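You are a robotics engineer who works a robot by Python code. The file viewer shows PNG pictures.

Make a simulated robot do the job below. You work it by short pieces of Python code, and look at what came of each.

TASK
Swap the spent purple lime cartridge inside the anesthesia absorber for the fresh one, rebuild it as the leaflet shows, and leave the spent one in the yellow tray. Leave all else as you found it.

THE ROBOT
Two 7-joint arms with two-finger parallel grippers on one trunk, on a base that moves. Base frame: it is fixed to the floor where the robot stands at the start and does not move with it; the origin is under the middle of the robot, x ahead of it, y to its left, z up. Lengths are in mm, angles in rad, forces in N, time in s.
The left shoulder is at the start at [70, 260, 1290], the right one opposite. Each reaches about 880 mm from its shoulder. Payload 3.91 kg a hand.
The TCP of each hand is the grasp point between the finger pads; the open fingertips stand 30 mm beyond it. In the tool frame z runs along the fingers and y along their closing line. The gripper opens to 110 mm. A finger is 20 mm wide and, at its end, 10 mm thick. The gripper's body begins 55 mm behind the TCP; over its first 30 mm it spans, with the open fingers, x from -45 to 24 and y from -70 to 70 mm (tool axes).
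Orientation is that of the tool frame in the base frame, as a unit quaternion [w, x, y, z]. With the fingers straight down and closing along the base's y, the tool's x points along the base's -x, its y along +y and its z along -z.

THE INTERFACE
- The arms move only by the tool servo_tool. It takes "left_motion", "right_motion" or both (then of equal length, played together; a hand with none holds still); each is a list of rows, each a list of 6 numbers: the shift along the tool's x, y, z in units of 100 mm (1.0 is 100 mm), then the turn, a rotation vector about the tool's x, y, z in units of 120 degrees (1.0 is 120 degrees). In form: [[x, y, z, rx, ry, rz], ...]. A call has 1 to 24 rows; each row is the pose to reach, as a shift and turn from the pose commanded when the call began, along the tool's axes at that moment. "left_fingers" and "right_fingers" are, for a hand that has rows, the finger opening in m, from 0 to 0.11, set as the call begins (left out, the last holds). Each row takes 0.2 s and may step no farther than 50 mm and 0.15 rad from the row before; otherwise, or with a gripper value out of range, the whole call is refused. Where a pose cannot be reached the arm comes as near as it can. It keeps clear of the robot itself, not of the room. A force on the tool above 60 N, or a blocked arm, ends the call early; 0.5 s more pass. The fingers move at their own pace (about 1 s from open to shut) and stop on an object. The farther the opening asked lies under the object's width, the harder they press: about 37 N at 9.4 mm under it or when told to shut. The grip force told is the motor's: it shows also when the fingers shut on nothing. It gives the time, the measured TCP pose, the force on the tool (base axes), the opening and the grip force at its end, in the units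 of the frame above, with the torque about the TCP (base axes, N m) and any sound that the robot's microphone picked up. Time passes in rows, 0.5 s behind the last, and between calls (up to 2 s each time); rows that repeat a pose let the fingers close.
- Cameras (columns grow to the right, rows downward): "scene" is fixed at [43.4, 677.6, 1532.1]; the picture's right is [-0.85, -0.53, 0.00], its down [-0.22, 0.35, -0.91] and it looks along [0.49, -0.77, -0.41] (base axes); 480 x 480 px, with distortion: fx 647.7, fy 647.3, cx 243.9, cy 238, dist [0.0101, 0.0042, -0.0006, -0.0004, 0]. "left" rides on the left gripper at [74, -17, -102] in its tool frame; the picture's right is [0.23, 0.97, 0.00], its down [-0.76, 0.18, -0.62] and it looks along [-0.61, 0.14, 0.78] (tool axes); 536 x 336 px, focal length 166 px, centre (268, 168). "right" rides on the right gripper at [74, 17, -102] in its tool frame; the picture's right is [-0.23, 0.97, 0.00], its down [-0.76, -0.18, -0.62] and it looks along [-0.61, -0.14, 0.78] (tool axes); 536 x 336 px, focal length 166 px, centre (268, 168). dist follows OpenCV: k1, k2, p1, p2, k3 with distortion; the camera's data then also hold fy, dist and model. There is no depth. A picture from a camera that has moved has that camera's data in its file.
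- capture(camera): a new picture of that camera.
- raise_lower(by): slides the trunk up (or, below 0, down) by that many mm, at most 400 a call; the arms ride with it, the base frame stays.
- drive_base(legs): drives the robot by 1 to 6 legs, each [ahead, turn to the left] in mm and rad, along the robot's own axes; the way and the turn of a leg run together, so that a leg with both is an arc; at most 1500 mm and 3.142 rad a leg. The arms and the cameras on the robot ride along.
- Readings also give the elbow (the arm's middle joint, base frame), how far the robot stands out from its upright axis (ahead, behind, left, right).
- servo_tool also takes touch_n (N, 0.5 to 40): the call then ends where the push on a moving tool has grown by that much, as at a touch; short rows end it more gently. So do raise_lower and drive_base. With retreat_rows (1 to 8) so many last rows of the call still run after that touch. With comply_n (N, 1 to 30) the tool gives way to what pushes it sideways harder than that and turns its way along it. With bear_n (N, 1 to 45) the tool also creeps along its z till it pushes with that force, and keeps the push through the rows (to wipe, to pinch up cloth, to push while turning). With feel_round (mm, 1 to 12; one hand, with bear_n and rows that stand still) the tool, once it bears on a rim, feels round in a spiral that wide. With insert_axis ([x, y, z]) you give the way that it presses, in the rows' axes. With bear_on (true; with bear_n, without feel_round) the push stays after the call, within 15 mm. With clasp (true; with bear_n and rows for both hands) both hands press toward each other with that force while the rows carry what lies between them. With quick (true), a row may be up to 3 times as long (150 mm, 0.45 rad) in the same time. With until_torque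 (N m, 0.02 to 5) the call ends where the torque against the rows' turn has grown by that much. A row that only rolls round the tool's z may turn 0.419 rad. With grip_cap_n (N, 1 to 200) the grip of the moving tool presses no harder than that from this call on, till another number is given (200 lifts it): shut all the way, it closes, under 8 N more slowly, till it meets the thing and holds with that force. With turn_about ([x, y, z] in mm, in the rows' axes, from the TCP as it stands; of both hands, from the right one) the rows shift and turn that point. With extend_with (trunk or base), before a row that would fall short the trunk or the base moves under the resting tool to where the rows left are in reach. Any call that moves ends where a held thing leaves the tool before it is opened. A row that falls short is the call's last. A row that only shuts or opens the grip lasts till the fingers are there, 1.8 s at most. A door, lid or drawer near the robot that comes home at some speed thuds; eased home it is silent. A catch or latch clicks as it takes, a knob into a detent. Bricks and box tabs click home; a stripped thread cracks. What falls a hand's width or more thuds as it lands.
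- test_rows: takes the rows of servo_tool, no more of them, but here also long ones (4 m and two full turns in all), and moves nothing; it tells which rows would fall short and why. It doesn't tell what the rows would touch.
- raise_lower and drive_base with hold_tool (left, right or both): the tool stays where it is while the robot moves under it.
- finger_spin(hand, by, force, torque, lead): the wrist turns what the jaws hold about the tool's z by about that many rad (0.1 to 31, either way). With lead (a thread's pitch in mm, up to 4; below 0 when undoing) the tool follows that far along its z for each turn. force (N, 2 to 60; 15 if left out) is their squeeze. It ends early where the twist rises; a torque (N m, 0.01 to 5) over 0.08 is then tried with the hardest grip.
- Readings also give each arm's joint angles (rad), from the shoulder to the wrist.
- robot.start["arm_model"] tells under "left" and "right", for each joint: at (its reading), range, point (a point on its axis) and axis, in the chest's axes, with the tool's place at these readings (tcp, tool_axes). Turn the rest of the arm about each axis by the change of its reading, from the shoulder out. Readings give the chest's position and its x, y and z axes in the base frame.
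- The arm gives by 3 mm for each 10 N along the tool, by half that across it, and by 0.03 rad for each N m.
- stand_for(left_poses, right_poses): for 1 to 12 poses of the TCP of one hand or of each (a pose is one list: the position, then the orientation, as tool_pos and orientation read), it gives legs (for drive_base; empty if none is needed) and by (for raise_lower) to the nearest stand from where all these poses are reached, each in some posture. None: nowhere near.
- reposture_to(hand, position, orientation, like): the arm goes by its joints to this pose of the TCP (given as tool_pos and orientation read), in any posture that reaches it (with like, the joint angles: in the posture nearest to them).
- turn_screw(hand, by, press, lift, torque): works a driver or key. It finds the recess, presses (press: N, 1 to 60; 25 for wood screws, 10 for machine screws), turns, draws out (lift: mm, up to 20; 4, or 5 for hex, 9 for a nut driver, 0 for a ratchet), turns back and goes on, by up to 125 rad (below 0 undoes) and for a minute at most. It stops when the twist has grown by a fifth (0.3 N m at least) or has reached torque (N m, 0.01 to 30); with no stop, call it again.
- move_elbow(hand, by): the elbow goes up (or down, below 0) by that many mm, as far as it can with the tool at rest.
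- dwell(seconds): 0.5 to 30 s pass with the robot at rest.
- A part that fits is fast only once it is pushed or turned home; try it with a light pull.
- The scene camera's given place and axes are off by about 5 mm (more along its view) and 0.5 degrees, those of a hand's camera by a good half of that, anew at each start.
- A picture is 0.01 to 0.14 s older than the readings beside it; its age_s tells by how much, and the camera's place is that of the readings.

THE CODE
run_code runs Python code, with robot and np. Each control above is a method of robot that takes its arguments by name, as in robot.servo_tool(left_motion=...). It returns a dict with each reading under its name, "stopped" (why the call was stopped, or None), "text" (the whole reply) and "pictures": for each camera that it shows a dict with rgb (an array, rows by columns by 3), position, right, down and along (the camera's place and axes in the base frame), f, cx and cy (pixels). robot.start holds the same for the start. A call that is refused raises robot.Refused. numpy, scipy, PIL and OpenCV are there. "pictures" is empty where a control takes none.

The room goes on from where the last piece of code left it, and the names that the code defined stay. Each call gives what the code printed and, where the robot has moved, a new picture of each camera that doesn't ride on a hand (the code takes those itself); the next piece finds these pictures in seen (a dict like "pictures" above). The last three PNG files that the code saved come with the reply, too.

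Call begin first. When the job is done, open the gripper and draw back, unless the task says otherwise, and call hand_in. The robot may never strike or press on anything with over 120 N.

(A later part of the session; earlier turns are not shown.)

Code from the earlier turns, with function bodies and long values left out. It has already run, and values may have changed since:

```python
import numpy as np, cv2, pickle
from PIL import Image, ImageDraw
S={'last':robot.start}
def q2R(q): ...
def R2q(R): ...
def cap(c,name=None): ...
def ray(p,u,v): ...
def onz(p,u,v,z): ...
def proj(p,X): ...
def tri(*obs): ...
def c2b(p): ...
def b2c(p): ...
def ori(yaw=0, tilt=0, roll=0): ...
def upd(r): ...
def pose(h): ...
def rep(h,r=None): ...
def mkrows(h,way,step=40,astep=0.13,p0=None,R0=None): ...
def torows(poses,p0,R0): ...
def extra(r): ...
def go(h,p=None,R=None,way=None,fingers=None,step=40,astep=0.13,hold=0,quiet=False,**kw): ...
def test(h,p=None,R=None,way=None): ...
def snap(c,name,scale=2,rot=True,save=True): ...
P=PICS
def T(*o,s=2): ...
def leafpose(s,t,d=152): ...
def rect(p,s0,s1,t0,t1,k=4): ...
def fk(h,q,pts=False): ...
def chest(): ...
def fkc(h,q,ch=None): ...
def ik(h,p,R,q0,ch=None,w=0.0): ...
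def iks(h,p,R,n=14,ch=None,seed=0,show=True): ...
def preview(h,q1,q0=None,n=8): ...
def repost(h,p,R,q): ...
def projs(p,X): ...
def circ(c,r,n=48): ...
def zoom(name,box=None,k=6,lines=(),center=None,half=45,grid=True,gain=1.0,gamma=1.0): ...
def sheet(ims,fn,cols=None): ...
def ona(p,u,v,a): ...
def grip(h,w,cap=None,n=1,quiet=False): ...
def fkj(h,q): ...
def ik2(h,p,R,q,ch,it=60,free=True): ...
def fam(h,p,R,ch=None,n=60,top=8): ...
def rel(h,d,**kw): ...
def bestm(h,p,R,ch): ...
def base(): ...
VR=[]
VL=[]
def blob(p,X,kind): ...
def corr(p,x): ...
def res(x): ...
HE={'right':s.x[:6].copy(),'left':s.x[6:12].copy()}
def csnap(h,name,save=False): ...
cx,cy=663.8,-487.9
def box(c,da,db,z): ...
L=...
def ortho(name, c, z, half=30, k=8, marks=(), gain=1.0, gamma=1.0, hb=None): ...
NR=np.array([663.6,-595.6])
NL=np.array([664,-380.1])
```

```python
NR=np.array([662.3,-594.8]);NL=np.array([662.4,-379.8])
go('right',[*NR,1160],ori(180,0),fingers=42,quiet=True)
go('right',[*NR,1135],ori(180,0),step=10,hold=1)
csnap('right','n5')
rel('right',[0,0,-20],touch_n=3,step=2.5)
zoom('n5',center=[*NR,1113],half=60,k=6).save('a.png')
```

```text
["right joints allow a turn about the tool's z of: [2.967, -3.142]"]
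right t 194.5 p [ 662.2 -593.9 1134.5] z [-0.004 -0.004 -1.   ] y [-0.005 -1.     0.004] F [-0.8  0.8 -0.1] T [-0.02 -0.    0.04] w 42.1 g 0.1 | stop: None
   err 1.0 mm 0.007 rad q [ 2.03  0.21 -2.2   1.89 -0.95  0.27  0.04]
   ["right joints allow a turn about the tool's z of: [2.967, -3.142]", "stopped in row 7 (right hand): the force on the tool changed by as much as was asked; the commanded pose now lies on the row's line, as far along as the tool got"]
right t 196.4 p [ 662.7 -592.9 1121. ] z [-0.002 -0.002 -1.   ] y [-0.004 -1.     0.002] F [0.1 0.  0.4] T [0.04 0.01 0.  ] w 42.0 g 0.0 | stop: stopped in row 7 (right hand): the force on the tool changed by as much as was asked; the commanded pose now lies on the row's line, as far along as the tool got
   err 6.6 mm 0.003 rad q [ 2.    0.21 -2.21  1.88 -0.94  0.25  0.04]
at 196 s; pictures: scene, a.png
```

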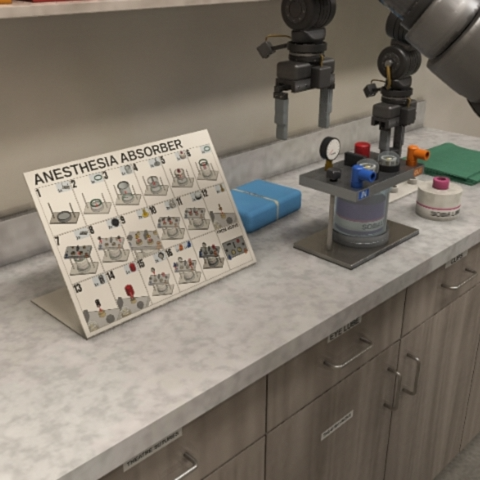

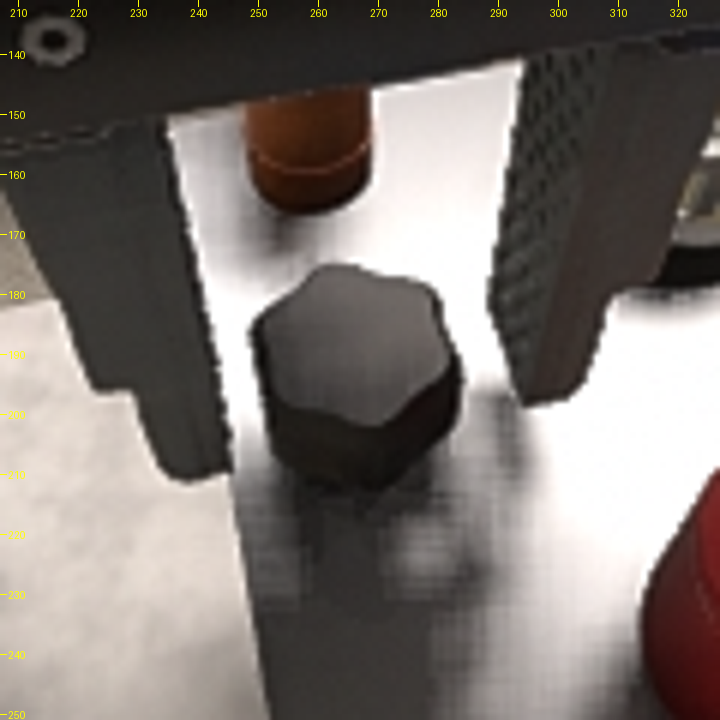

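```python
def srv(h,rows,fingers=None,quiet=False,**kw):
    # rows: [dx,dy,dz (mm, tool axes), roll about tool z in deg]
    a={h+'_motion':[[x/100,y/100,z/100,0,0,rz/120] for x,y,z,rz in [[float(v) for v in r] for r in rows]]}
    if fingers is not None:a[h+'_fingers']=fingers/1000
    r=upd(robot.servo_tool(**a,**kw))
    if not quiet:brief(h,r)
    return r
def yawof(h):
    R=pose(h)[1];return np.degrees(np.arctan2(-R[1,0],-R[0,0]))%360
def brief(h,r=None):
    r=r or S['last'];p,R=pose(h)
    ex_=[e for e in extra(r) if 'joints allow' not in e]
    print(h[0],'p',p.round(1),'yaw %.1f'%yawof(h),'F',b2c(r[h+'_force']).round(1),'T',b2c(r[h+'_ft_torque']).round(2),'w',r[h+'_gripper_width'],'g',r[h+'_grasp_force'],'j7',r[h+'_joint angles'][6],ex_ or '')
def still(h,n=4,fingers=None,quiet=False,**kw): return srv(h,[[0,0,0,0]]*n,fingers,quiet,**kw)
def F(h): return b2c(S['last'][h+'_force'])
def roll(h,deg,dz=0,step=20,hold=0,**kw):
    n=int(np.ceil(abs(deg)/step));rows=[[0,0,dz*i/n,deg*i/n] for i in range(1,n+1)];return srv(h,rows+[rows[-1]]*hold,**kw)
def nudge(h,d,n=1,hold=3,**kw):
    R=pose(h)[1];t=R.T@np.array(d,float);rows=[[*(t*i/n),0] for i in range(1,n+1)];return srv(h,rows+[rows[-1]]*hold,**kw)
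nudge('right',[0,-0.5,5])
still('right',4,0,grip_cap_n=15)
still('right',5)
```

```text
r p [ 662.6 -593.3 1126.1] yaw 179.7 F [0.4 0.1 0.4] T [ 0.04 -0.03  0.01] w 42.1 g 0.0 j7 0.04 
r p [ 662.9 -594.7 1126.1] yaw 180.1 F [-1.4 -3.2  0.7] T [ 0.05 -0.02 -0.03] w 31.4 g 13.2 j7 0.035 
r p [ 662.9 -594.7 1126.1] yaw 180.1 F [-0.8 -2.8  1. ] T [0.   0.03 0.01] w 31.4 g 13.2 j7 0.035
at 200 s; pictures: scene
```

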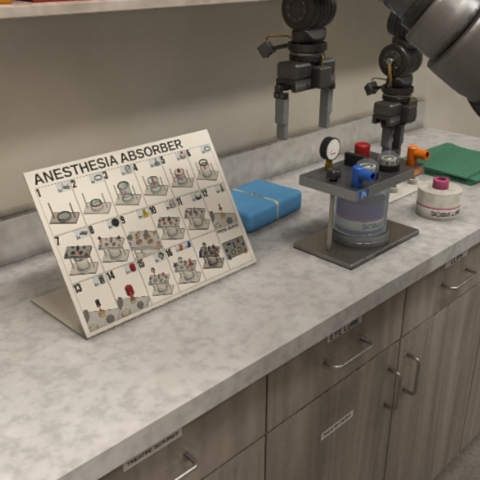

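```python
nudge('right',[0,-0.6,0])
still('right',2,42,quiet=True)
roll('right',60,hold=2)
still('right',4,0,quiet=True);still('right',5)
still('right',2,42,quiet=True)
roll('right',60,hold=2)
still('right',4,0,quiet=True);still('right',5)
```

```text
r p [ 662.9 -594.7 1126.1] yaw 180.1 F [-0.4  0.3  0.6] T [ 0.04 -0.01 -0.03] w 31.4 g 13.3 j7 0.035 
r p [ 661.4 -595.  1126.6] yaw 119.9 F [-0.2  0.7  0.3] T [ 0.01 -0.01 -0.01] w 42.6 g 0.0 j7 1.052 
r p [ 661.6 -593.7 1127.1] yaw 119.8 F [-4.3 -0.8 -0.5] T [ 0.04  0.02 -0.01] w 31.4 g 13.3 j7 1.056 
r p [ 661.6 -594.7 1126.4] yaw 59.8 F [-0.3  0.7  0.3] T [-0.01 -0.02 -0.03] w 42.5 g 0.1 j7 2.082 
r p [ 661.9 -594.  1126.6] yaw 59.9 F [-2.6  1.1 -0.2] T [ 0.    0.   -0.01] w 31.3 g 13.4 j7 2.08
at 211 s; pictures: scene
```

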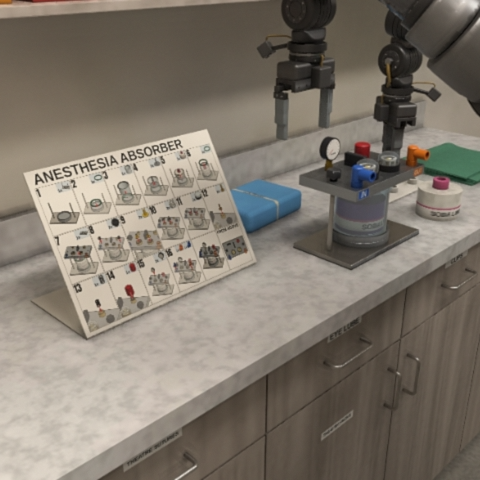

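```python
nudge('right',[-0.55,0,0])
still('right',4,0,grip_cap_n=200)
for i in range(4):
    r=roll('right',-5,step=2.5,hold=2,until_torque=1.0)
```

```text
r p [ 661.9 -594.  1126.6] yaw 59.9 F [-1.4  0.1  0.6] T [0.02 0.01 0.03] w 31.3 g 13.1 j7 2.082 
r p [ 661.9 -594.  1126.6] yaw 59.9 F [-0.7  0.5  0.7] T [-0.    0.01  0.  ] w 31.2 g 35.8 j7 2.082 
r p [ 661.8 -593.9 1126.6] yaw 64.7 F [-3.4  1.7 -0.8] T [-0.05  0.02 -0.04] w 31.2 g 35.3 j7 1.998 
r p [ 661.6 -593.9 1126.7] yaw 69.8 F [-3.4  2.3 -2.2] T [ 0.02 -0.08 -0.07] w 31.2 g 35.2 j7 1.911 
r p [ 661.5 -593.9 1126.7] yaw 74.6 F [-3.7  0.8 -2.9] T [-0.03 -0.04 -0.11] w 31.2 g 35.6 j7 1.829 
r p [ 661.4 -593.8 1126.7] yaw 79.7 F [-2.3  1.7 -0.6] T [-0.01 -0.01 -0.1 ] w 31.2 g 35.5 j7 1.742
at 217 s; pictures: scene
```

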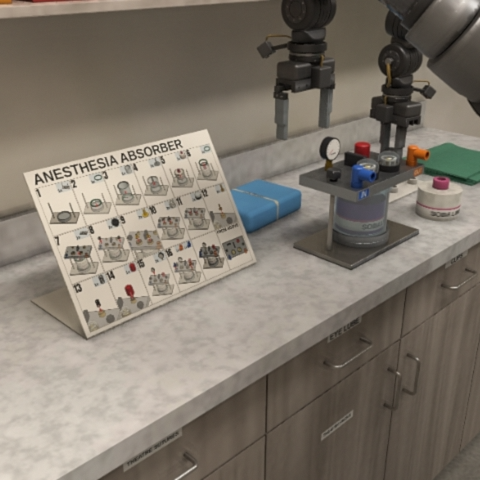

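```python
csnap('right','n6')
for d in [-40,-60,-60,-60]:
    r=roll('right',d,step=10,hold=3,until_torque=1.0)
    if r['stopped'] or np.abs(F('right')).max()>12:break
csnap('right','n7')
sheet([zoom(n,(205,135,335,245),k=5) for n in['n6','n7']],'a.png')
```

```text
r p [ 659.1 -593.5 1127.2] yaw 120.0 F [-4.8  2.8  0.3] T [-0.02 -0.05 -0.07] w 31.2 g 35.5 j7 1.058 
r p [ 659.6 -594.8 1125. ] yaw 179.7 F [-4.5 -0.3  0.2] T [ 0.23  0.13 -0.02] w 31.2 g 35.1 j7 0.042 
r p [ 660.  -596.3 1126.8] yaw 240.0 F [-3.1 -3.2  0.3] T [ 0.14  0.15 -0.01] w 31.2 g 35.3 j7 -1.005 
r p [ 660.8 -595.6 1126. ] yaw 299.8 F [-3.1 -0.3 -0.5] T [0.   0.03 0.01] w 31.2 g 35.4 j7 -2.056
at 224 s; pictures: scene, a.png
```

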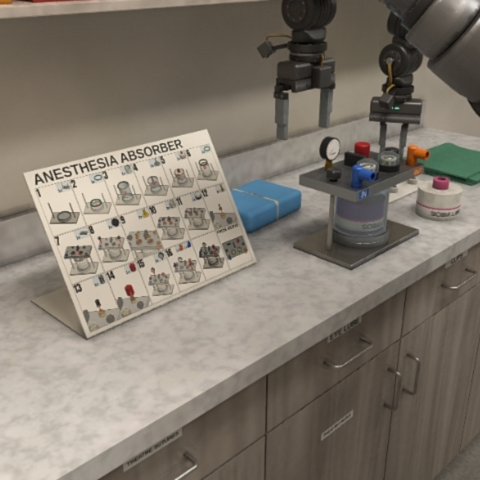

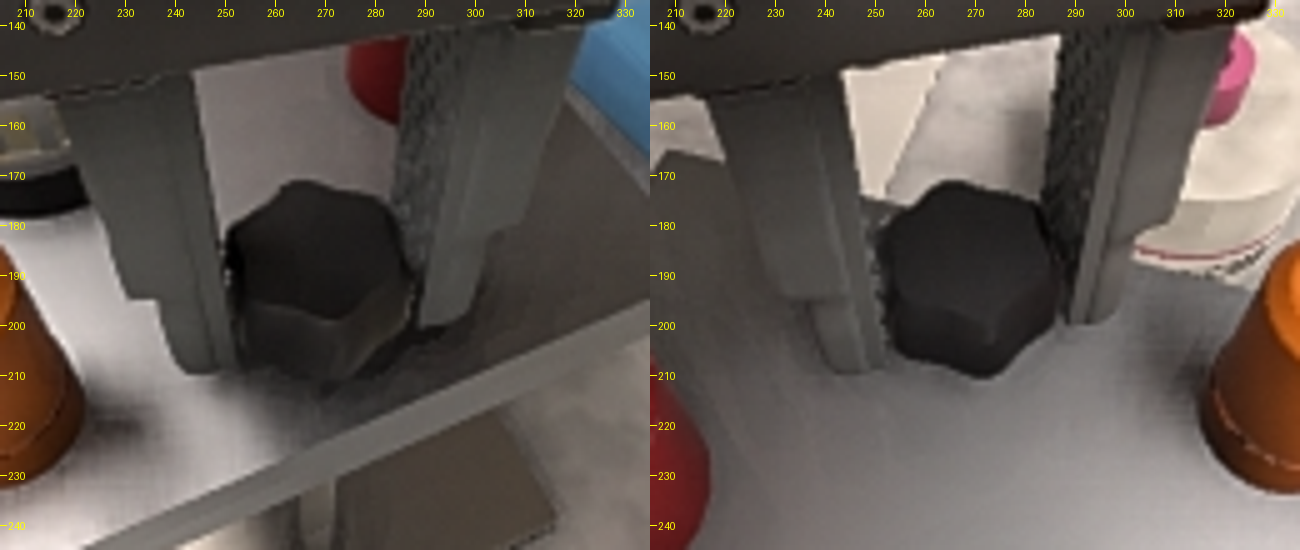

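```python
nudge('right',[-0.5,0,0])
nudge('right',[0,0,1])
nudge('right',[0,0,1])
```

```text
r p [ 660.8 -595.6 1126. ] yaw 299.8 F [-0.  -1.3 -0.1] T [-0.02 -0.01  0.05] w 31.2 g 35.6 j7 -2.054 
r p [ 660.8 -595.6 1126. ] yaw 299.7 F [-0.2 -1.6  0.5] T [-0.01 -0.01  0.03] w 31.2 g 35.7 j7 -2.053 
r p [ 660.8 -595.6 1126.1] yaw 299.7 F [ 0.6 -1.1 -2.9] T [-0.02 -0.07  0.03] w 31.2 g 35.4 j7 -2.053
at 227 s; pictures: scene
```

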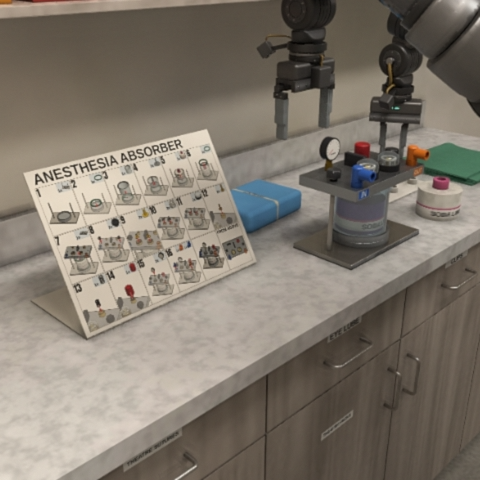

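```python
TURN={'right':240,'left':0}
def stroke_undo(h,lift=1.0):
    still(h,2,41,quiet=True)
    roll(h,240,step=22,hold=1,quiet=True)
    still(h,4,0,quiet=True);still(h,3)
    r=roll(h,-240,dz=-lift,step=12,hold=3,until_torque=1.0)
    TURN[h]+=240
    return r
def pulltest(h):
    z0=pose(h)[0][2]
    nudge(h,[0,0,2.5]);f=F(h)[2];z1=pose(h)[0][2]
    return f,z1-z0
nudge('right',[0,0,-1])
stroke_undo('right',1.0)
print(pulltest('right'))
```

```text
r p [ 660.8 -595.6 1126. ] yaw 299.7 F [-0.6 -3.3 -0.8] T [-0.01 -0.06  0.03] w 31.2 g 34.8 j7 -2.053 
r p [ 661.  -594.7 1128.1] yaw 60.1 F [-2.6  1.9 -0.3] T [ 0.04  0.07 -0.02] w 30.9 g 37.2 j7 2.068 
r p [ 661.2 -594.5 1128.8] yaw 300.1 F [-0.8  0.   0.1] T [0.01 0.01 0.02] w 31.0 g 37.3 j7 -2.053 
r p [ 661.2 -594.5 1128.8] yaw 300.1 F [-2.3  0.7 -8.3] T [ 0.   -0.02  0.05] w 31.0 g 36.1 j7 -2.051 
(np.float64(-8.3), np.float64(0.0))
at 240 s; pictures: scene
```

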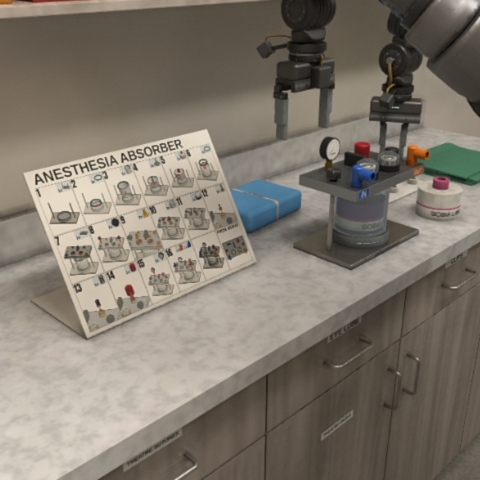

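```python
def undo_loop(h,n=4):
    for i in range(n):
        nudge(h,[0,0,-2.5],quiet=True)
        r=stroke_undo(h,1.0)
        if r['stopped']:print('STOP');return False
        f,dz=pulltest(h);print('turn',TURN[h],'pull',f,dz)
        if f>-3:return True
    return False
print(undo_loop('right',4))
csnap('right','n8');zoom('n8',(205,135,335,245),k=5,gamma=0.7).save('a.png')
```

```text
r p [ 661.1 -593.8 1130.1] yaw 59.9 F [-0.6 -0.9  2.4] T [-0.01  0.06  0.04] w 31.1 g 37.1 j7 2.079 
r p [ 660.9 -594.2 1130.9] yaw 300.1 F [0.2 0.  3.6] T [-0.02  0.04  0.  ] w 31.1 g 36.6 j7 -2.056 
r p [ 660.9 -594.2 1130.9] yaw 300.1 F [-0.1  0.2 -2.5] T [0.   0.   0.03] w 31.1 g 37.2 j7 -2.051 
turn 720 pull -2.5 0.0
True
at 254 s; pictures: scene, a.png
```

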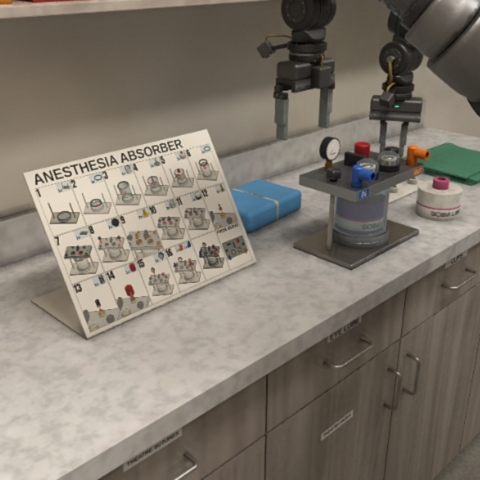

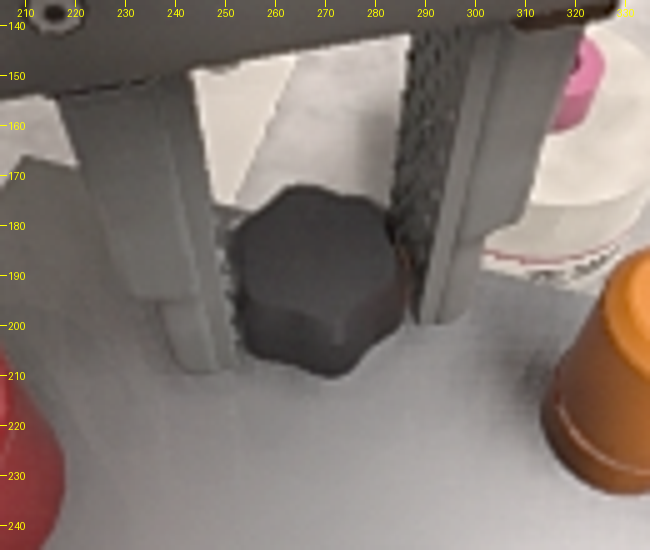

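```python
def undo_loop(h,n=4):
    for i in range(n):
        nudge(h,[0,0,float(np.clip(F(h)[2]*0.3,-3,0))],quiet=True)
        r=stroke_undo(h,1.8)
        if r['stopped']:print('STOP');return False
        f0=F(h)[2];f,dz=pulltest(h);print('turn',TURN[h],'pull',f0,f,dz)
        if f>-2 and dz>0.8:return True
    return False
print(undo_loop('right',4))
csnap('right','n8');zoom('n8',(205,135,335,245),k=5,gamma=0.7).save('a.png')
```

```text
r p [ 661.3 -593.  1131.6] yaw 59.8 F [-1.4  0.7  0.5] T [ 0.04  0.02 -0.03] w 31.0 g 36.7 j7 2.075 
r p [ 661.8 -595.3 1132. ] yaw 300.0 F [ 1.4 -1.8  0.1] T [ 0.03 -0.02  0.03] w 31.0 g 36.9 j7 -2.044 
r p [ 661.8 -595.3 1132. ] yaw 300.0 F [ 1.  -1.1 -5.7] T [ 0.02 -0.07  0.04] w 31.0 g 37.2 j7 -2.042 
turn 960 pull 0.1 -5.7 0.0
r p [ 661.3 -593.8 1132.3] yaw 60.1 F [-1.2  0.9 -0.5] T [ 0.01  0.02 -0.02] w 31.3 g 37.3 j7 2.072 
r p [ 661.1 -595.7 1134.1] yaw 300.0 F [-1.6  0.4 -3.2] T [0.02 0.02 0.02] w 30.9 g 37.3 j7 -2.046 
r p [ 661.1 -595.7 1134.1] yaw 299.8 F [-2.7 -0.1 -8.8] T [ 0.01 -0.02  0.04] w 30.9 g 37.1 j7 -2.044 
turn 1200 pull -3.2 -8.8 0.0
r p [ 661.4 -594.1 1134.7] yaw 60.0 F [-0.1 -0.5 -0.4] T [ 0.01  0.01 -0.01] w 31.1 g 37.1 j7 2.072 
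r p [ 661.6 -594.2 1135.3] yaw 300.2 F [-2.9 -1.3 -2.3] T [0.01 0.03 0.02] w 31.1 g 37.1 j7 -2.061 
r p [ 661.6 -594.2 1135.3] yaw 300.2 F [-3.1 -0.6 -8.3] T [-0.01 -0.03  0.04] w 31.1 g 37.5 j7 -2.059 
turn 1440 pull -2.3 -8.3 0.0
r p [ 660.2 -594.7 1138.5] yaw 60.1 F [-1.   1.5  0.5] T [0.04 0.01 0.  ] w 30.9 g 37.2 j7 2.07 
r p [ 661.2 -594.8 1138.6] yaw 300.1 F [-0.9 -0.2 -0.4] T [-0.02  0.05 -0.01] w 30.9 g 36.6 j7 -2.051 
r p [ 661.7 -594.5 1140.6] yaw 300.1 F [-0.7 -0.4 -0.1] T [-0.02  0.04  0.  ] w 30.9 g 37.0 j7 -2.047 
turn 1680 pull -0.4 -0.1 2.0
True
at 303 s; pictures: scene, a.png
```

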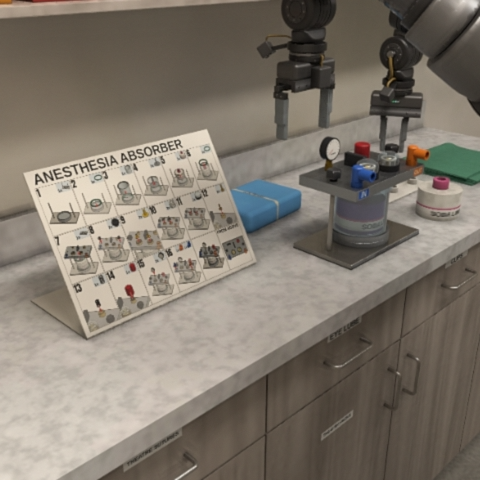

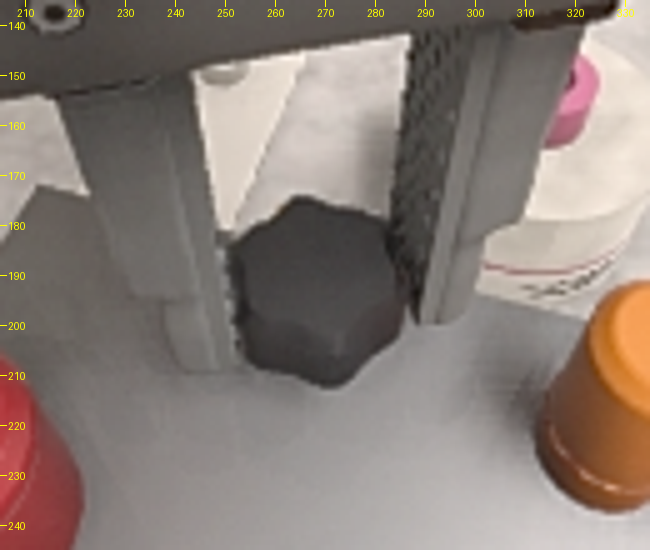

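```python
csnap('right','nutR_held')
NR=np.array([661.3,-594.5])
nudge('right',[0,0,25],n=5,hold=2,touch_n=4)
csnap('right','n9')
nudge('right',[0,0,50],n=2,hold=1)
go('right',[650,-800,1215],ori(270,0),quiet=True,hold=1);csnap('right','m1')
go('right',[720,-880,1215],ori(150,0),quiet=True,hold=1);csnap('right','m2',True)
im=ortho('cr0',[800,-860],920,300,1);im2=ortho('m2',[800,-860],920,300,1);im3=ortho('m1',[800,-860],920,300,1)
sheet([im,im3],'a.png');zoom('n9',(205,135,335,245),k=5,gamma=0.7).save('b.png')
```

```text
r p [ 662.9 -594.1 1167.2] yaw 300.1 F [0.7 0.8 0.1] T [ 0.   -0.01  0.03] w 30.9 g 37.0 j7 -2.049 
r p [ 662.4 -594.8 1215.8] yaw 300.1 F [-0.2 -0.  -0.4] T [0.03 0.02 0.02] w 30.9 g 37.0 j7 -2.063
at 311 s; pictures: scene, m2.png, a.png, b.png
```

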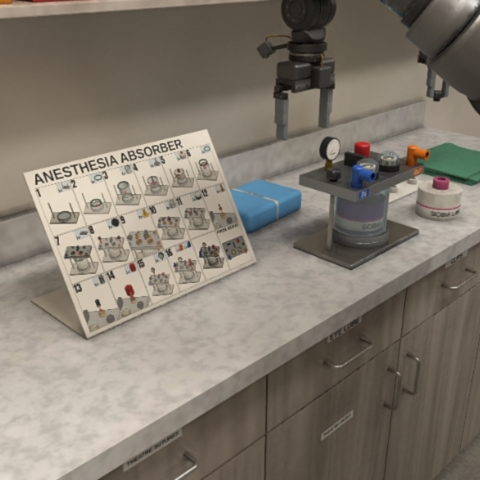

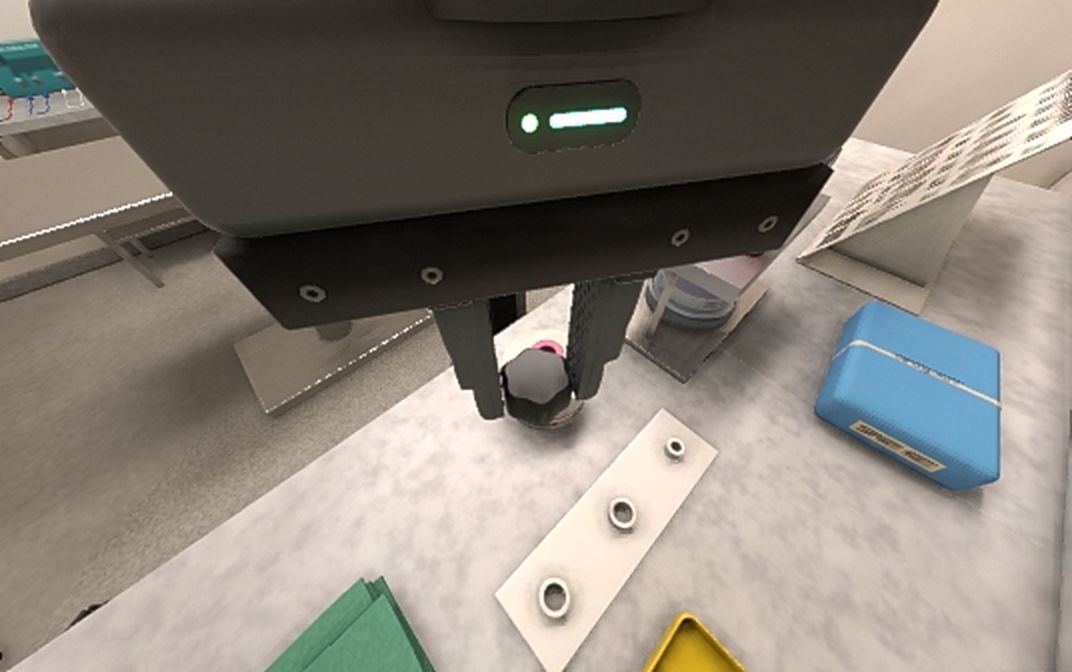

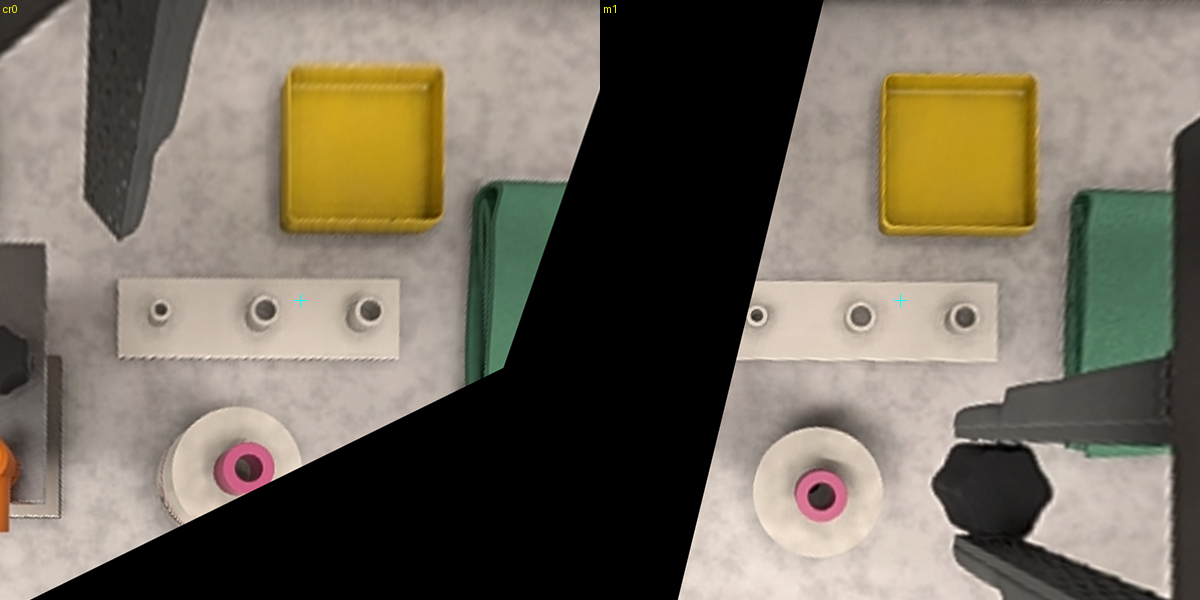

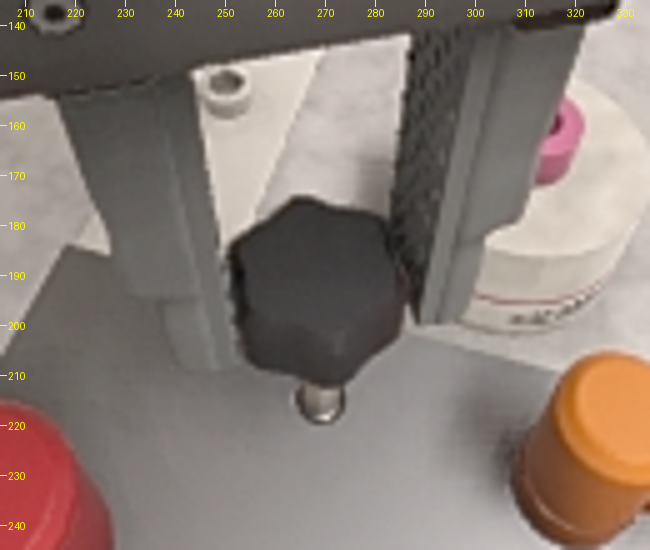

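```python
go('right',way=[([600,-1000,1150],ori(180,0)),([580,-1040,985],ori(180,0))],step=35,hold=1)
nudge('right',[0,0,-40],n=14,hold=0,touch_n=2)
```

```text
["right joints allow a turn about the tool's z of: [4.189, -1.745]"]
right t 315.9 p [  581.6 -1038.9   985.1] z [ 0.    -0.002 -1.   ] y [ 0.002 -1.     0.002] F [ 0.1 -0.2 -0.5] T [ 0.02 -0.06 -0.02] w 30.9 g 37.0 | stop: None
   err 2.0 mm 0.003 rad q [ 1.67  1.25 -2.17  1.61 -1.06  0.01 -1.23]
r p [  580.8 -1040.7   960.3] yaw 180.1 F [-0.4 -0.3  0.7] T [ 0.03 -0.    0.02] w 30.9 g 37.3 j7 -1.244 ["stopped in row 11 (right hand): the force on the tool changed by as much as was asked; the commanded pose now lies on the row's line, as far along as the tool got"]
at 319 s; pictures: scene
```

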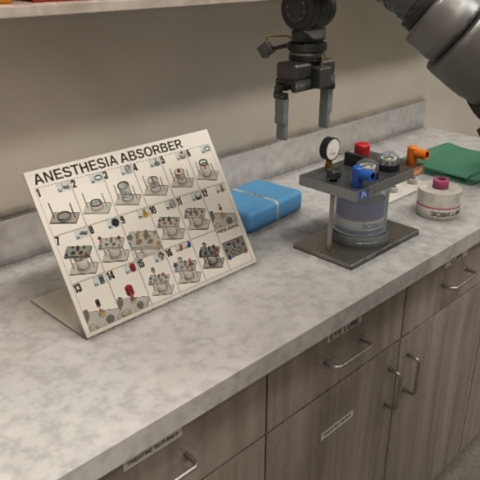

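```python
still('right',3)
csnap('right','nutR_down');NRD=pose('right')[0].copy()
still('right',3,48)
csnap('right','n10')
nudge('right',[0,0,60],n=3,hold=1)
csnap('right','n11')
go('right',[620,-850,1150],ori(180,0),quiet=True)
sheet([zoom(n,(205,135,335,245),k=4,gamma=0.7) for n in['nutR_down','n10','n11']],'a.png')
go('left',way=[([662,-330,1220],ori(180,0)),([*NL,1200],None)],fingers=44,quiet=True,hold=1)
csnap('left','k0')
L=[circ([*NL,1114],16),np.array([[709,-427,1140]])+23*np.c_[np.zeros(49),np.cos(np.linspace(0,6.3,49)),np.sin(np.linspace(0,6.3,49))]]
sheet([zoom('k0',(190,160,330,290),k=5,lines=L),zoom('cl7',(220,125,360,255),k=5,lines=L)],'b.png')
```

```text
r p [  580.8 -1040.6   960.3] yaw 180.1 F [-0.6  0.2  0.6] T [-0.03 -0.01  0.01] w 30.9 g 37.0 j7 -1.243 
r p [  581.  -1040.7   960. ] yaw 180.1 F [0.1 0.7 0.9] T [0.02 0.   0.01] w 48.1 g 0.0 j7 -1.244 
r p [  582.5 -1039.8  1019. ] yaw 180.1 F [-0.1  0.1 -0.5] T [-0.02 -0.   -0.02] w 48.1 g 0.0 j7 -1.232
at 326 s; pictures: scene, a.png, b.png
```

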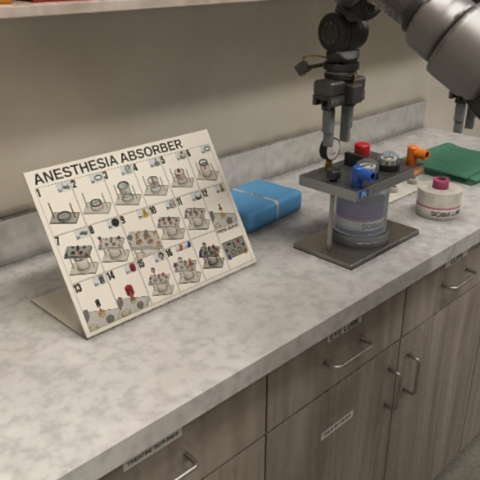

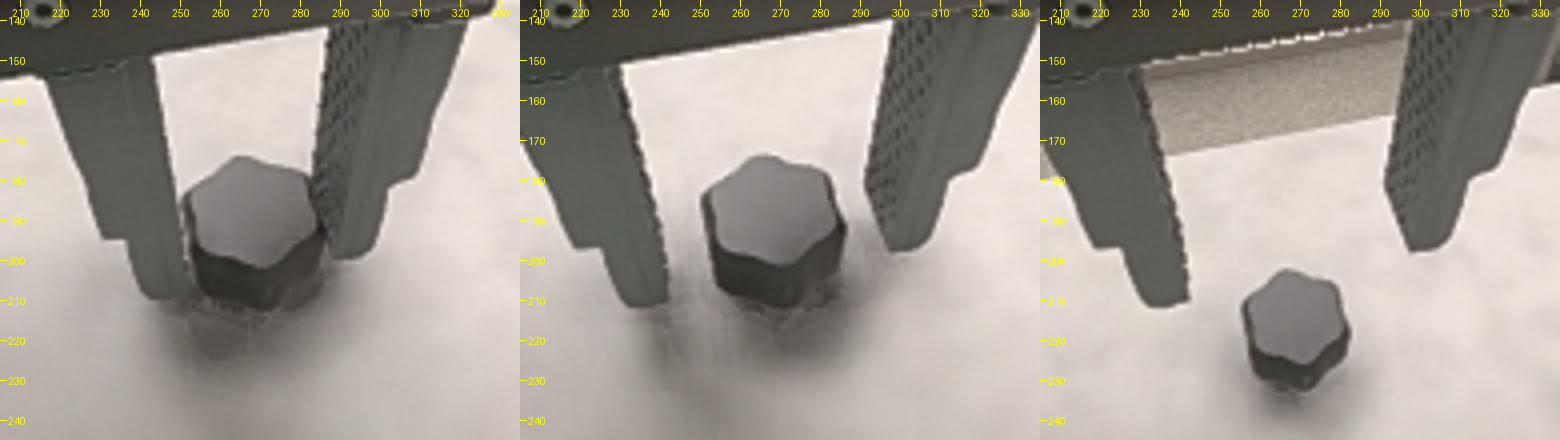

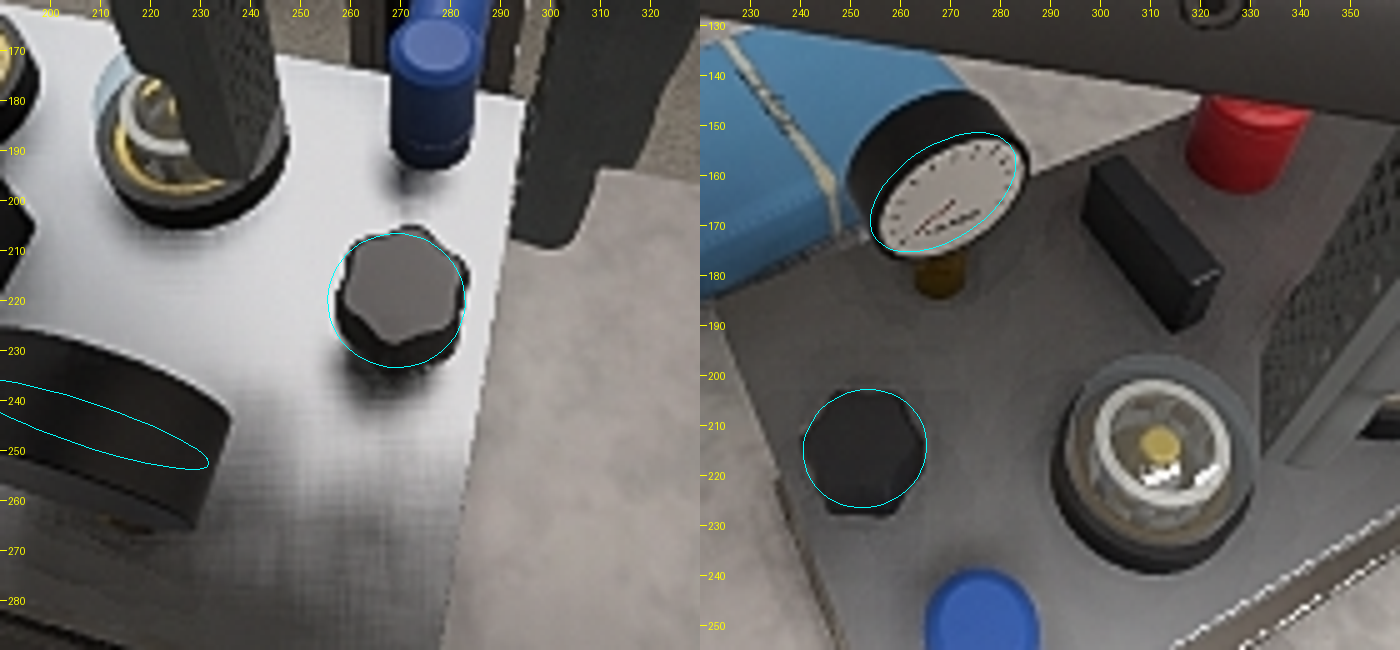

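```python
def tool_onx(name,u,v,x=10):
    p=P[name];tp,R=p['tool'];o,d=ray(p,u,v);o=R.T@(o-tp);d=R.T@d;return (o+d*(x-o[0])/d[0]).round(1)
im=zoom('k0',(170,110,370,230),k=6,gamma=0.6);im.save('a.png')
def vc(c,r):t=np.linspace(0,2*np.pi,49);return np.array(c,float)+r*np.c_[0*t,np.cos(t),np.sin(t)]
L=[vc([701,-428,1144],24),vc([717,-428,1144],24)]
sheet([zoom(n,center=[709,-428,1140],half=40,k=5,lines=L,gamma=0.7) for n in['cl7','cl6','cl2','k0','cl8','cl1']],'b.png',3)
```

```text
at 326 s; pictures: a.png, b.png
```

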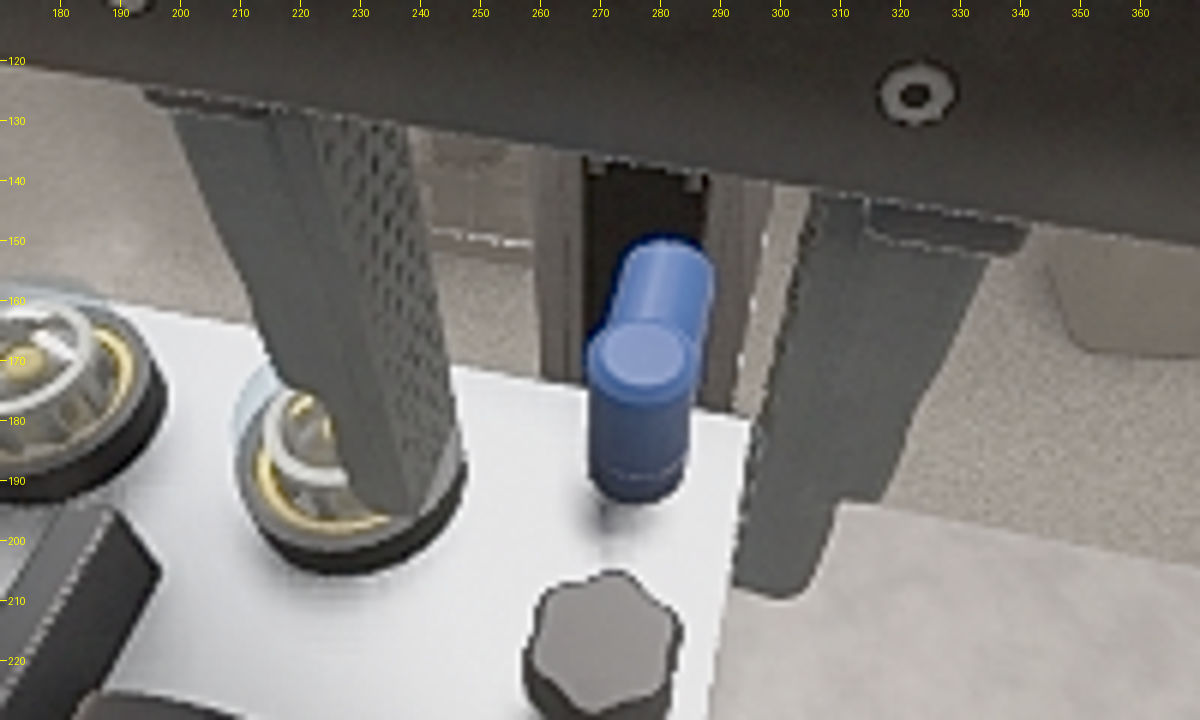

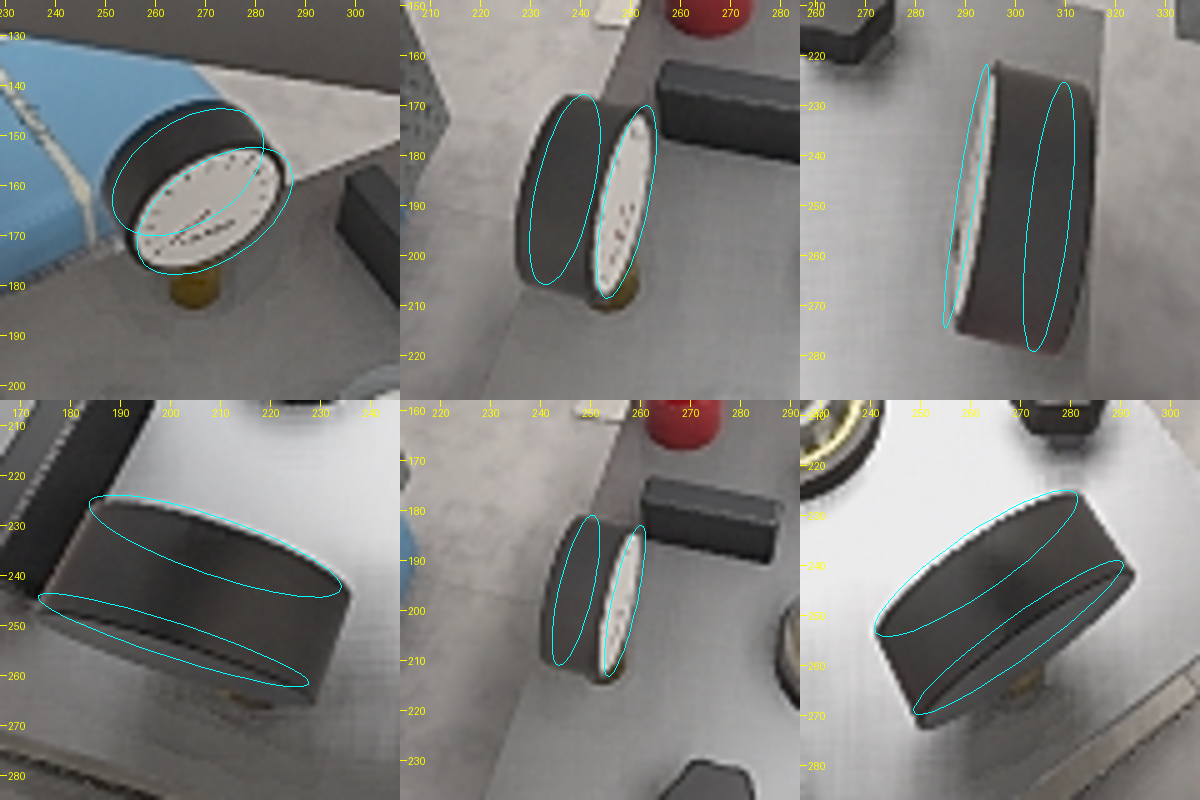

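```python
for n,u,v in [('tip in',292.3,208),('tip out',304,209),('step in',309.5,194),('step out',316.5,193.5),('top out',335,153),('top in',305.5,143),('block',340,152),('block2',342,148),('L tip in',240,195.5),('L tip out',229,194),('Ltop',199,129)]:print(n,tool_onx('k0',u,v))
print(S['last']['left_gripper_width'])
```

```text
tip in [ 10.  -22.3  27. ]
tip out [ 10.  -31.6  24.4]
step in [ 10.  -31.3   0.2]
step out [ 10.  -35.6  -2.2]
top out [ 10.  -35.6 -42.1]
top in [ 10.  -20.4 -45.6]
block [ 10.  -37.6 -43.3]
block2 [ 10.  -37.6 -46.1]
L tip in [10.  23.2 24.6]
L tip out [10.  33.6 26.2]
Ltop [ 10.   37.8 -43.6]
44.4
at 326 s; pictures: none, as the robot has not moved
```

```python
NL=np.array([661.6,-379.5])
go('left',[*NL,1140],ori(180,0),fingers=42,step=20,hold=1,quiet=True)
nudge('left',[0,0,-25],n=10,hold=0,touch_n=3)
nudge('left',[0,0,6])
still('left',4,0,grip_cap_n=15,quiet=True);still('left',5)
f=F('left');nudge('left',[0,f[1]*0.18,0])
still('left',2,41,quiet=True)
roll('left',60,hold=2)
still('left',4,0,quiet=True);still('left',5)
still('left',2,41,quiet=True)
roll('left',60,hold=2)
still('left',4,0,quiet=True);still('left',5)
```

```text
l p [ 663.9 -381.2 1121.3] yaw 180.0 F [0.5 0.5 0.5] T [-0.03 -0.01  0.03] w 42.3 g 0.1 j7 0.11 ["stopped in row 10 (left hand): the force on the tool changed by as much as was asked; the commanded pose now lies on the row's line, as far along as the tool got"]
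l p [ 662.1 -381.  1127.2] yaw 180.0 F [-0.5 -0.8 -0.5] T [0.03 0.01 0.02] w 42.3 g 0.1 j7 0.11 
l p [ 662.1 -379.1 1129.4] yaw 180.1 F [-0.5  3.8  0.6] T [0.02 0.01 0.  ] w 31.4 g 13.3 j7 0.11 
l p [ 662.1 -379.1 1129.4] yaw 180.1 F [-0.8  2.8  0. ] T [-0.03 -0.02 -0.01] w 31.4 g 13.0 j7 0.11 
l p [ 662.9 -379.5 1127.8] yaw 119.9 F [0.  0.  0.5] T [ 0.   -0.06  0.  ] w 41.5 g 0.2 j7 -0.916 
l p [ 662.3 -381.6 1126.5] yaw 120.2 F [-1.6 -1.1 -0.5] T [ 0.01 -0.03 -0.01] w 31.3 g 14.1 j7 -0.909 
l p [ 661.7 -380.  1127.8] yaw 60.1 F [0.8 0.2 0.1] T [0.01 0.01 0.01] w 41.3 g 0.1 j7 -1.96 
l p [ 661.2 -379.8 1127.1] yaw 60.0 F [-4.9  2.5  0. ] T [ 0.01 -0.04 -0.01] w 31.3 g 13.8 j7 -1.963
at 344 s; pictures: scene
```

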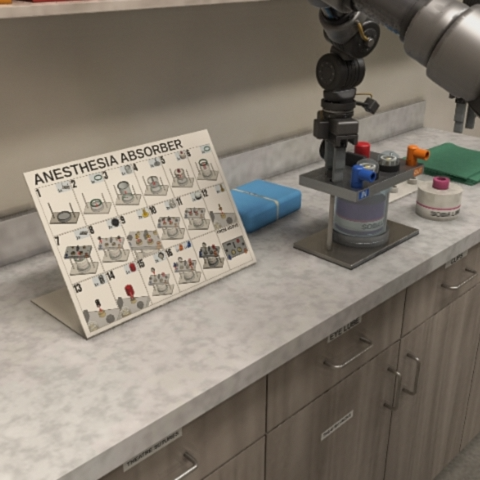

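```python
nudge('left',[-0.7,0.2,0])
still('left',4,0,grip_cap_n=200)
csnap('left','k1')
for i in range(2): r=roll('left',-10,step=2.5,hold=2,until_torque=1.0)
r=roll('left',-220,dz=-1.3,step=10,hold=2,until_torque=1.0)
TURN['left']=240
print(pulltest('left'))
def undo_loop(h,n=4):
    for i in range(n):
        f=F(h);nudge(h,[float(np.clip(f[0]*0.08,-.5,.5)),float(np.clip(f[1]*0.08,-.5,.5)),float(np.clip(f[2]*0.35,-3,0))],quiet=True)
        r=stroke_undo(h,1.4)
        if r['stopped']:print('STOP');return False
        f0=F(h)[2];f,dz=pulltest(h);print('turn',TURN[h],'pull',f0,f,dz)
        if f>-2 and dz>0.8:return True
    return False
print(undo_loop('left',3))
csnap('left','k2');sheet([zoom(n,(205,135,335,245),k=4,gamma=0.7) for n in['k1','k2']],'a.png')
```

```text
l p [ 661.2 -379.8 1127.1] yaw 60.0 F [-1.6  1.3  0.2] T [-0.    0.06  0.02] w 31.3 g 13.9 j7 -1.962 
l p [ 661.2 -379.8 1127.1] yaw 60.0 F [-2.1  2.2  1.2] T [ 0.01 -0.03  0.  ] w 31.3 g 35.3 j7 -1.962 
l p [ 661.2 -379.8 1127.2] yaw 69.8 F [-2.3  2.3 -0.5] T [ 0.09  0.19 -0.03] w 31.3 g 35.4 j7 -1.796 
l p [ 661.2 -379.7 1127.2] yaw 80.2 F [-3.3  2.7  0.5] T [ 0.13  0.13 -0.06] w 31.3 g 35.6 j7 -1.627 
l p [ 660.6 -379.  1127. ] yaw 300.2 F [-4.2  1.3 -0.8] T [ 0.15 -0.22 -0.04] w 31.3 g 35.1 j7 2.145 
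l p [ 660.7 -379.  1127.1] yaw 300.4 F [-4.4  0.6 -8.5] T [ 0.09 -0.13 -0.01] w 31.3 g 35.6 j7 2.147 
(np.float64(-8.5), np.float64(0.09999999999990905))
l p [ 660.9 -378.6 1129.3] yaw 60.0 F [-2.4  1.9  0.4] T [ 0.03  0.05 -0.04] w 31.0 g 37.3 j7 -1.951 
l p [ 661.  -379.5 1129.9] yaw 300.2 F [-2.2  2.1 -0.2] T [-0.01  0.02 -0.02] w 31.0 g 36.8 j7 2.149 
l p [ 661.  -379.5 1129.9] yaw 300.2 F [-1.6  2.3 -4.3] T [ 0.02 -0.04  0.  ] w 31.0 g 37.2 j7 2.15 
turn 480 pull -0.2 -4.3 0.0
l p [ 660.5 -378.6 1130.2] yaw 60.0 F [-2.5  2.8  0.2] T [ 0.02 -0.01  0.04] w 30.8 g 36.3 j7 -1.962 
l p [ 660.8 -378.7 1131. ] yaw 300.2 F [-0.   0.2 -2.8] T [-0.13  0.24  0.06] w 30.8 g 36.7 j7 2.145 
l p [ 660.8 -378.8 1131. ] yaw 300.2 F [-1.8  0.4 -9.1] T [-0.13  0.15 -0.03] w 30.8 g 37.2 j7 2.143 
turn 720 pull -2.8 -9.1 0.0
l p [ 660.2 -379.7 1131.7] yaw 59.9 F [-1.7  1.   0.4] T [ 0.05  0.07 -0.01] w 31.2 g 36.5 j7 -1.955 
l p [ 660.4 -378.3 1132.3] yaw 300.4 F [-3.3  2.1 -2.8] T [-0.02 -0.07 -0.04] w 31.2 g 36.8 j7 2.154 
l p [ 660.5 -378.4 1132.3] yaw 300.6 F [-3.3  1.  -8.6] T [ 0.08 -0.12 -0.01] w 31.2 g 36.8 j7 2.155 
turn 960 pull -2.8 -8.6 0.0
False
at 390 s; pictures: scene, a.png
```

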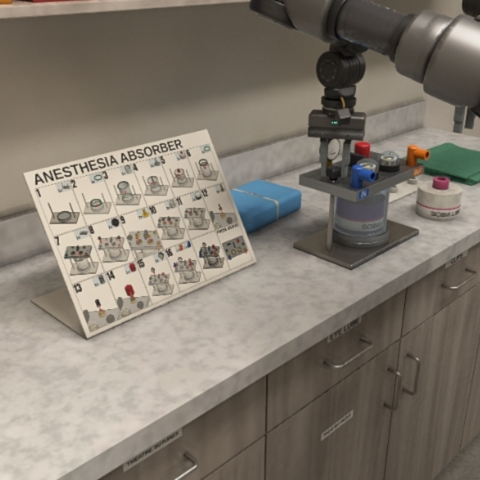

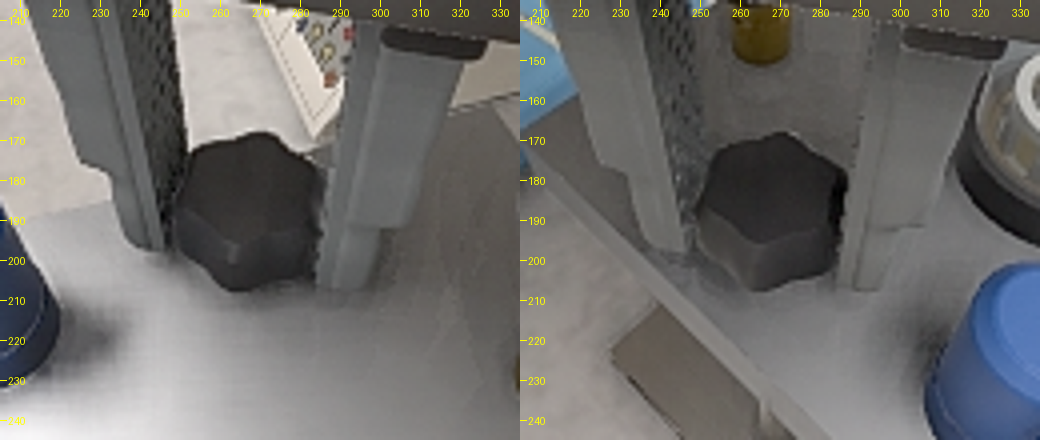

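```python
print(undo_loop('left',4))
csnap('left','nutL_held');sheet([zoom(n,(205,135,335,245),k=4,gamma=0.7) for n in['k1','nutL_held']],'a.png')
```

```text
l p [ 660.1 -379.5 1132.9] yaw 59.9 F [-2.7  2.3  0.4] T [ 0.04  0.04 -0.02] w 30.6 g 37.5 j7 -1.953 
l p [ 659.8 -378.4 1133.6] yaw 300.4 F [-2.6  4.3 -0.4] T [-0.04  0.07  0.01] w 30.6 g 36.6 j7 2.149 
l p [ 659.9 -378.4 1133.6] yaw 300.2 F [-3.9  3.4 -6.6] T [ 0.01  0.1  -0.04] w 30.6 g 37.0 j7 2.145 
turn 1200 pull -0.4 -6.6 0.0
l p [ 661.2 -378.3 1134.3] yaw 60.1 F [1.8 0.8 0.7] T [ 0.    0.   -0.02] w 31.0 g 36.8 j7 -1.95 
l p [ 661.5 -379.3 1134.8] yaw 300.2 F [-0.2 -0.2 -4.4] T [-0.02 -0.03  0.01] w 31.0 g 36.8 j7 2.149 
l p [ 661.6 -379.3 1134.9] yaw 300.2 F [-0.5 -1.7 -9.7] T [-0.08 -0.01  0.04] w 31.0 g 36.9 j7 2.147 
turn 1440 pull -4.4 -9.7 0.10000000000013642
l p [ 660.  -379.8 1135.1] yaw 60.0 F [-0.1 -0.7  0.3] T [ 0.02  0.01 -0.01] w 30.7 g 37.0 j7 -1.944 
l p [ 660.5 -378.7 1135.6] yaw 300.4 F [-0.6  2.9  0.2] T [0.14 0.   0.01] w 30.7 g 37.3 j7 2.166 
l p [ 660.5 -379.5 1139. ] yaw 300.3 F [ 0.1  3.6 -1.6] T [ 0.05 -0.01 -0.03] w 30.7 g 37.3 j7 2.166 
turn 1680 pull 0.2 -1.6 3.400000000000091
True
at 427 s; pictures: scene, a.png
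```

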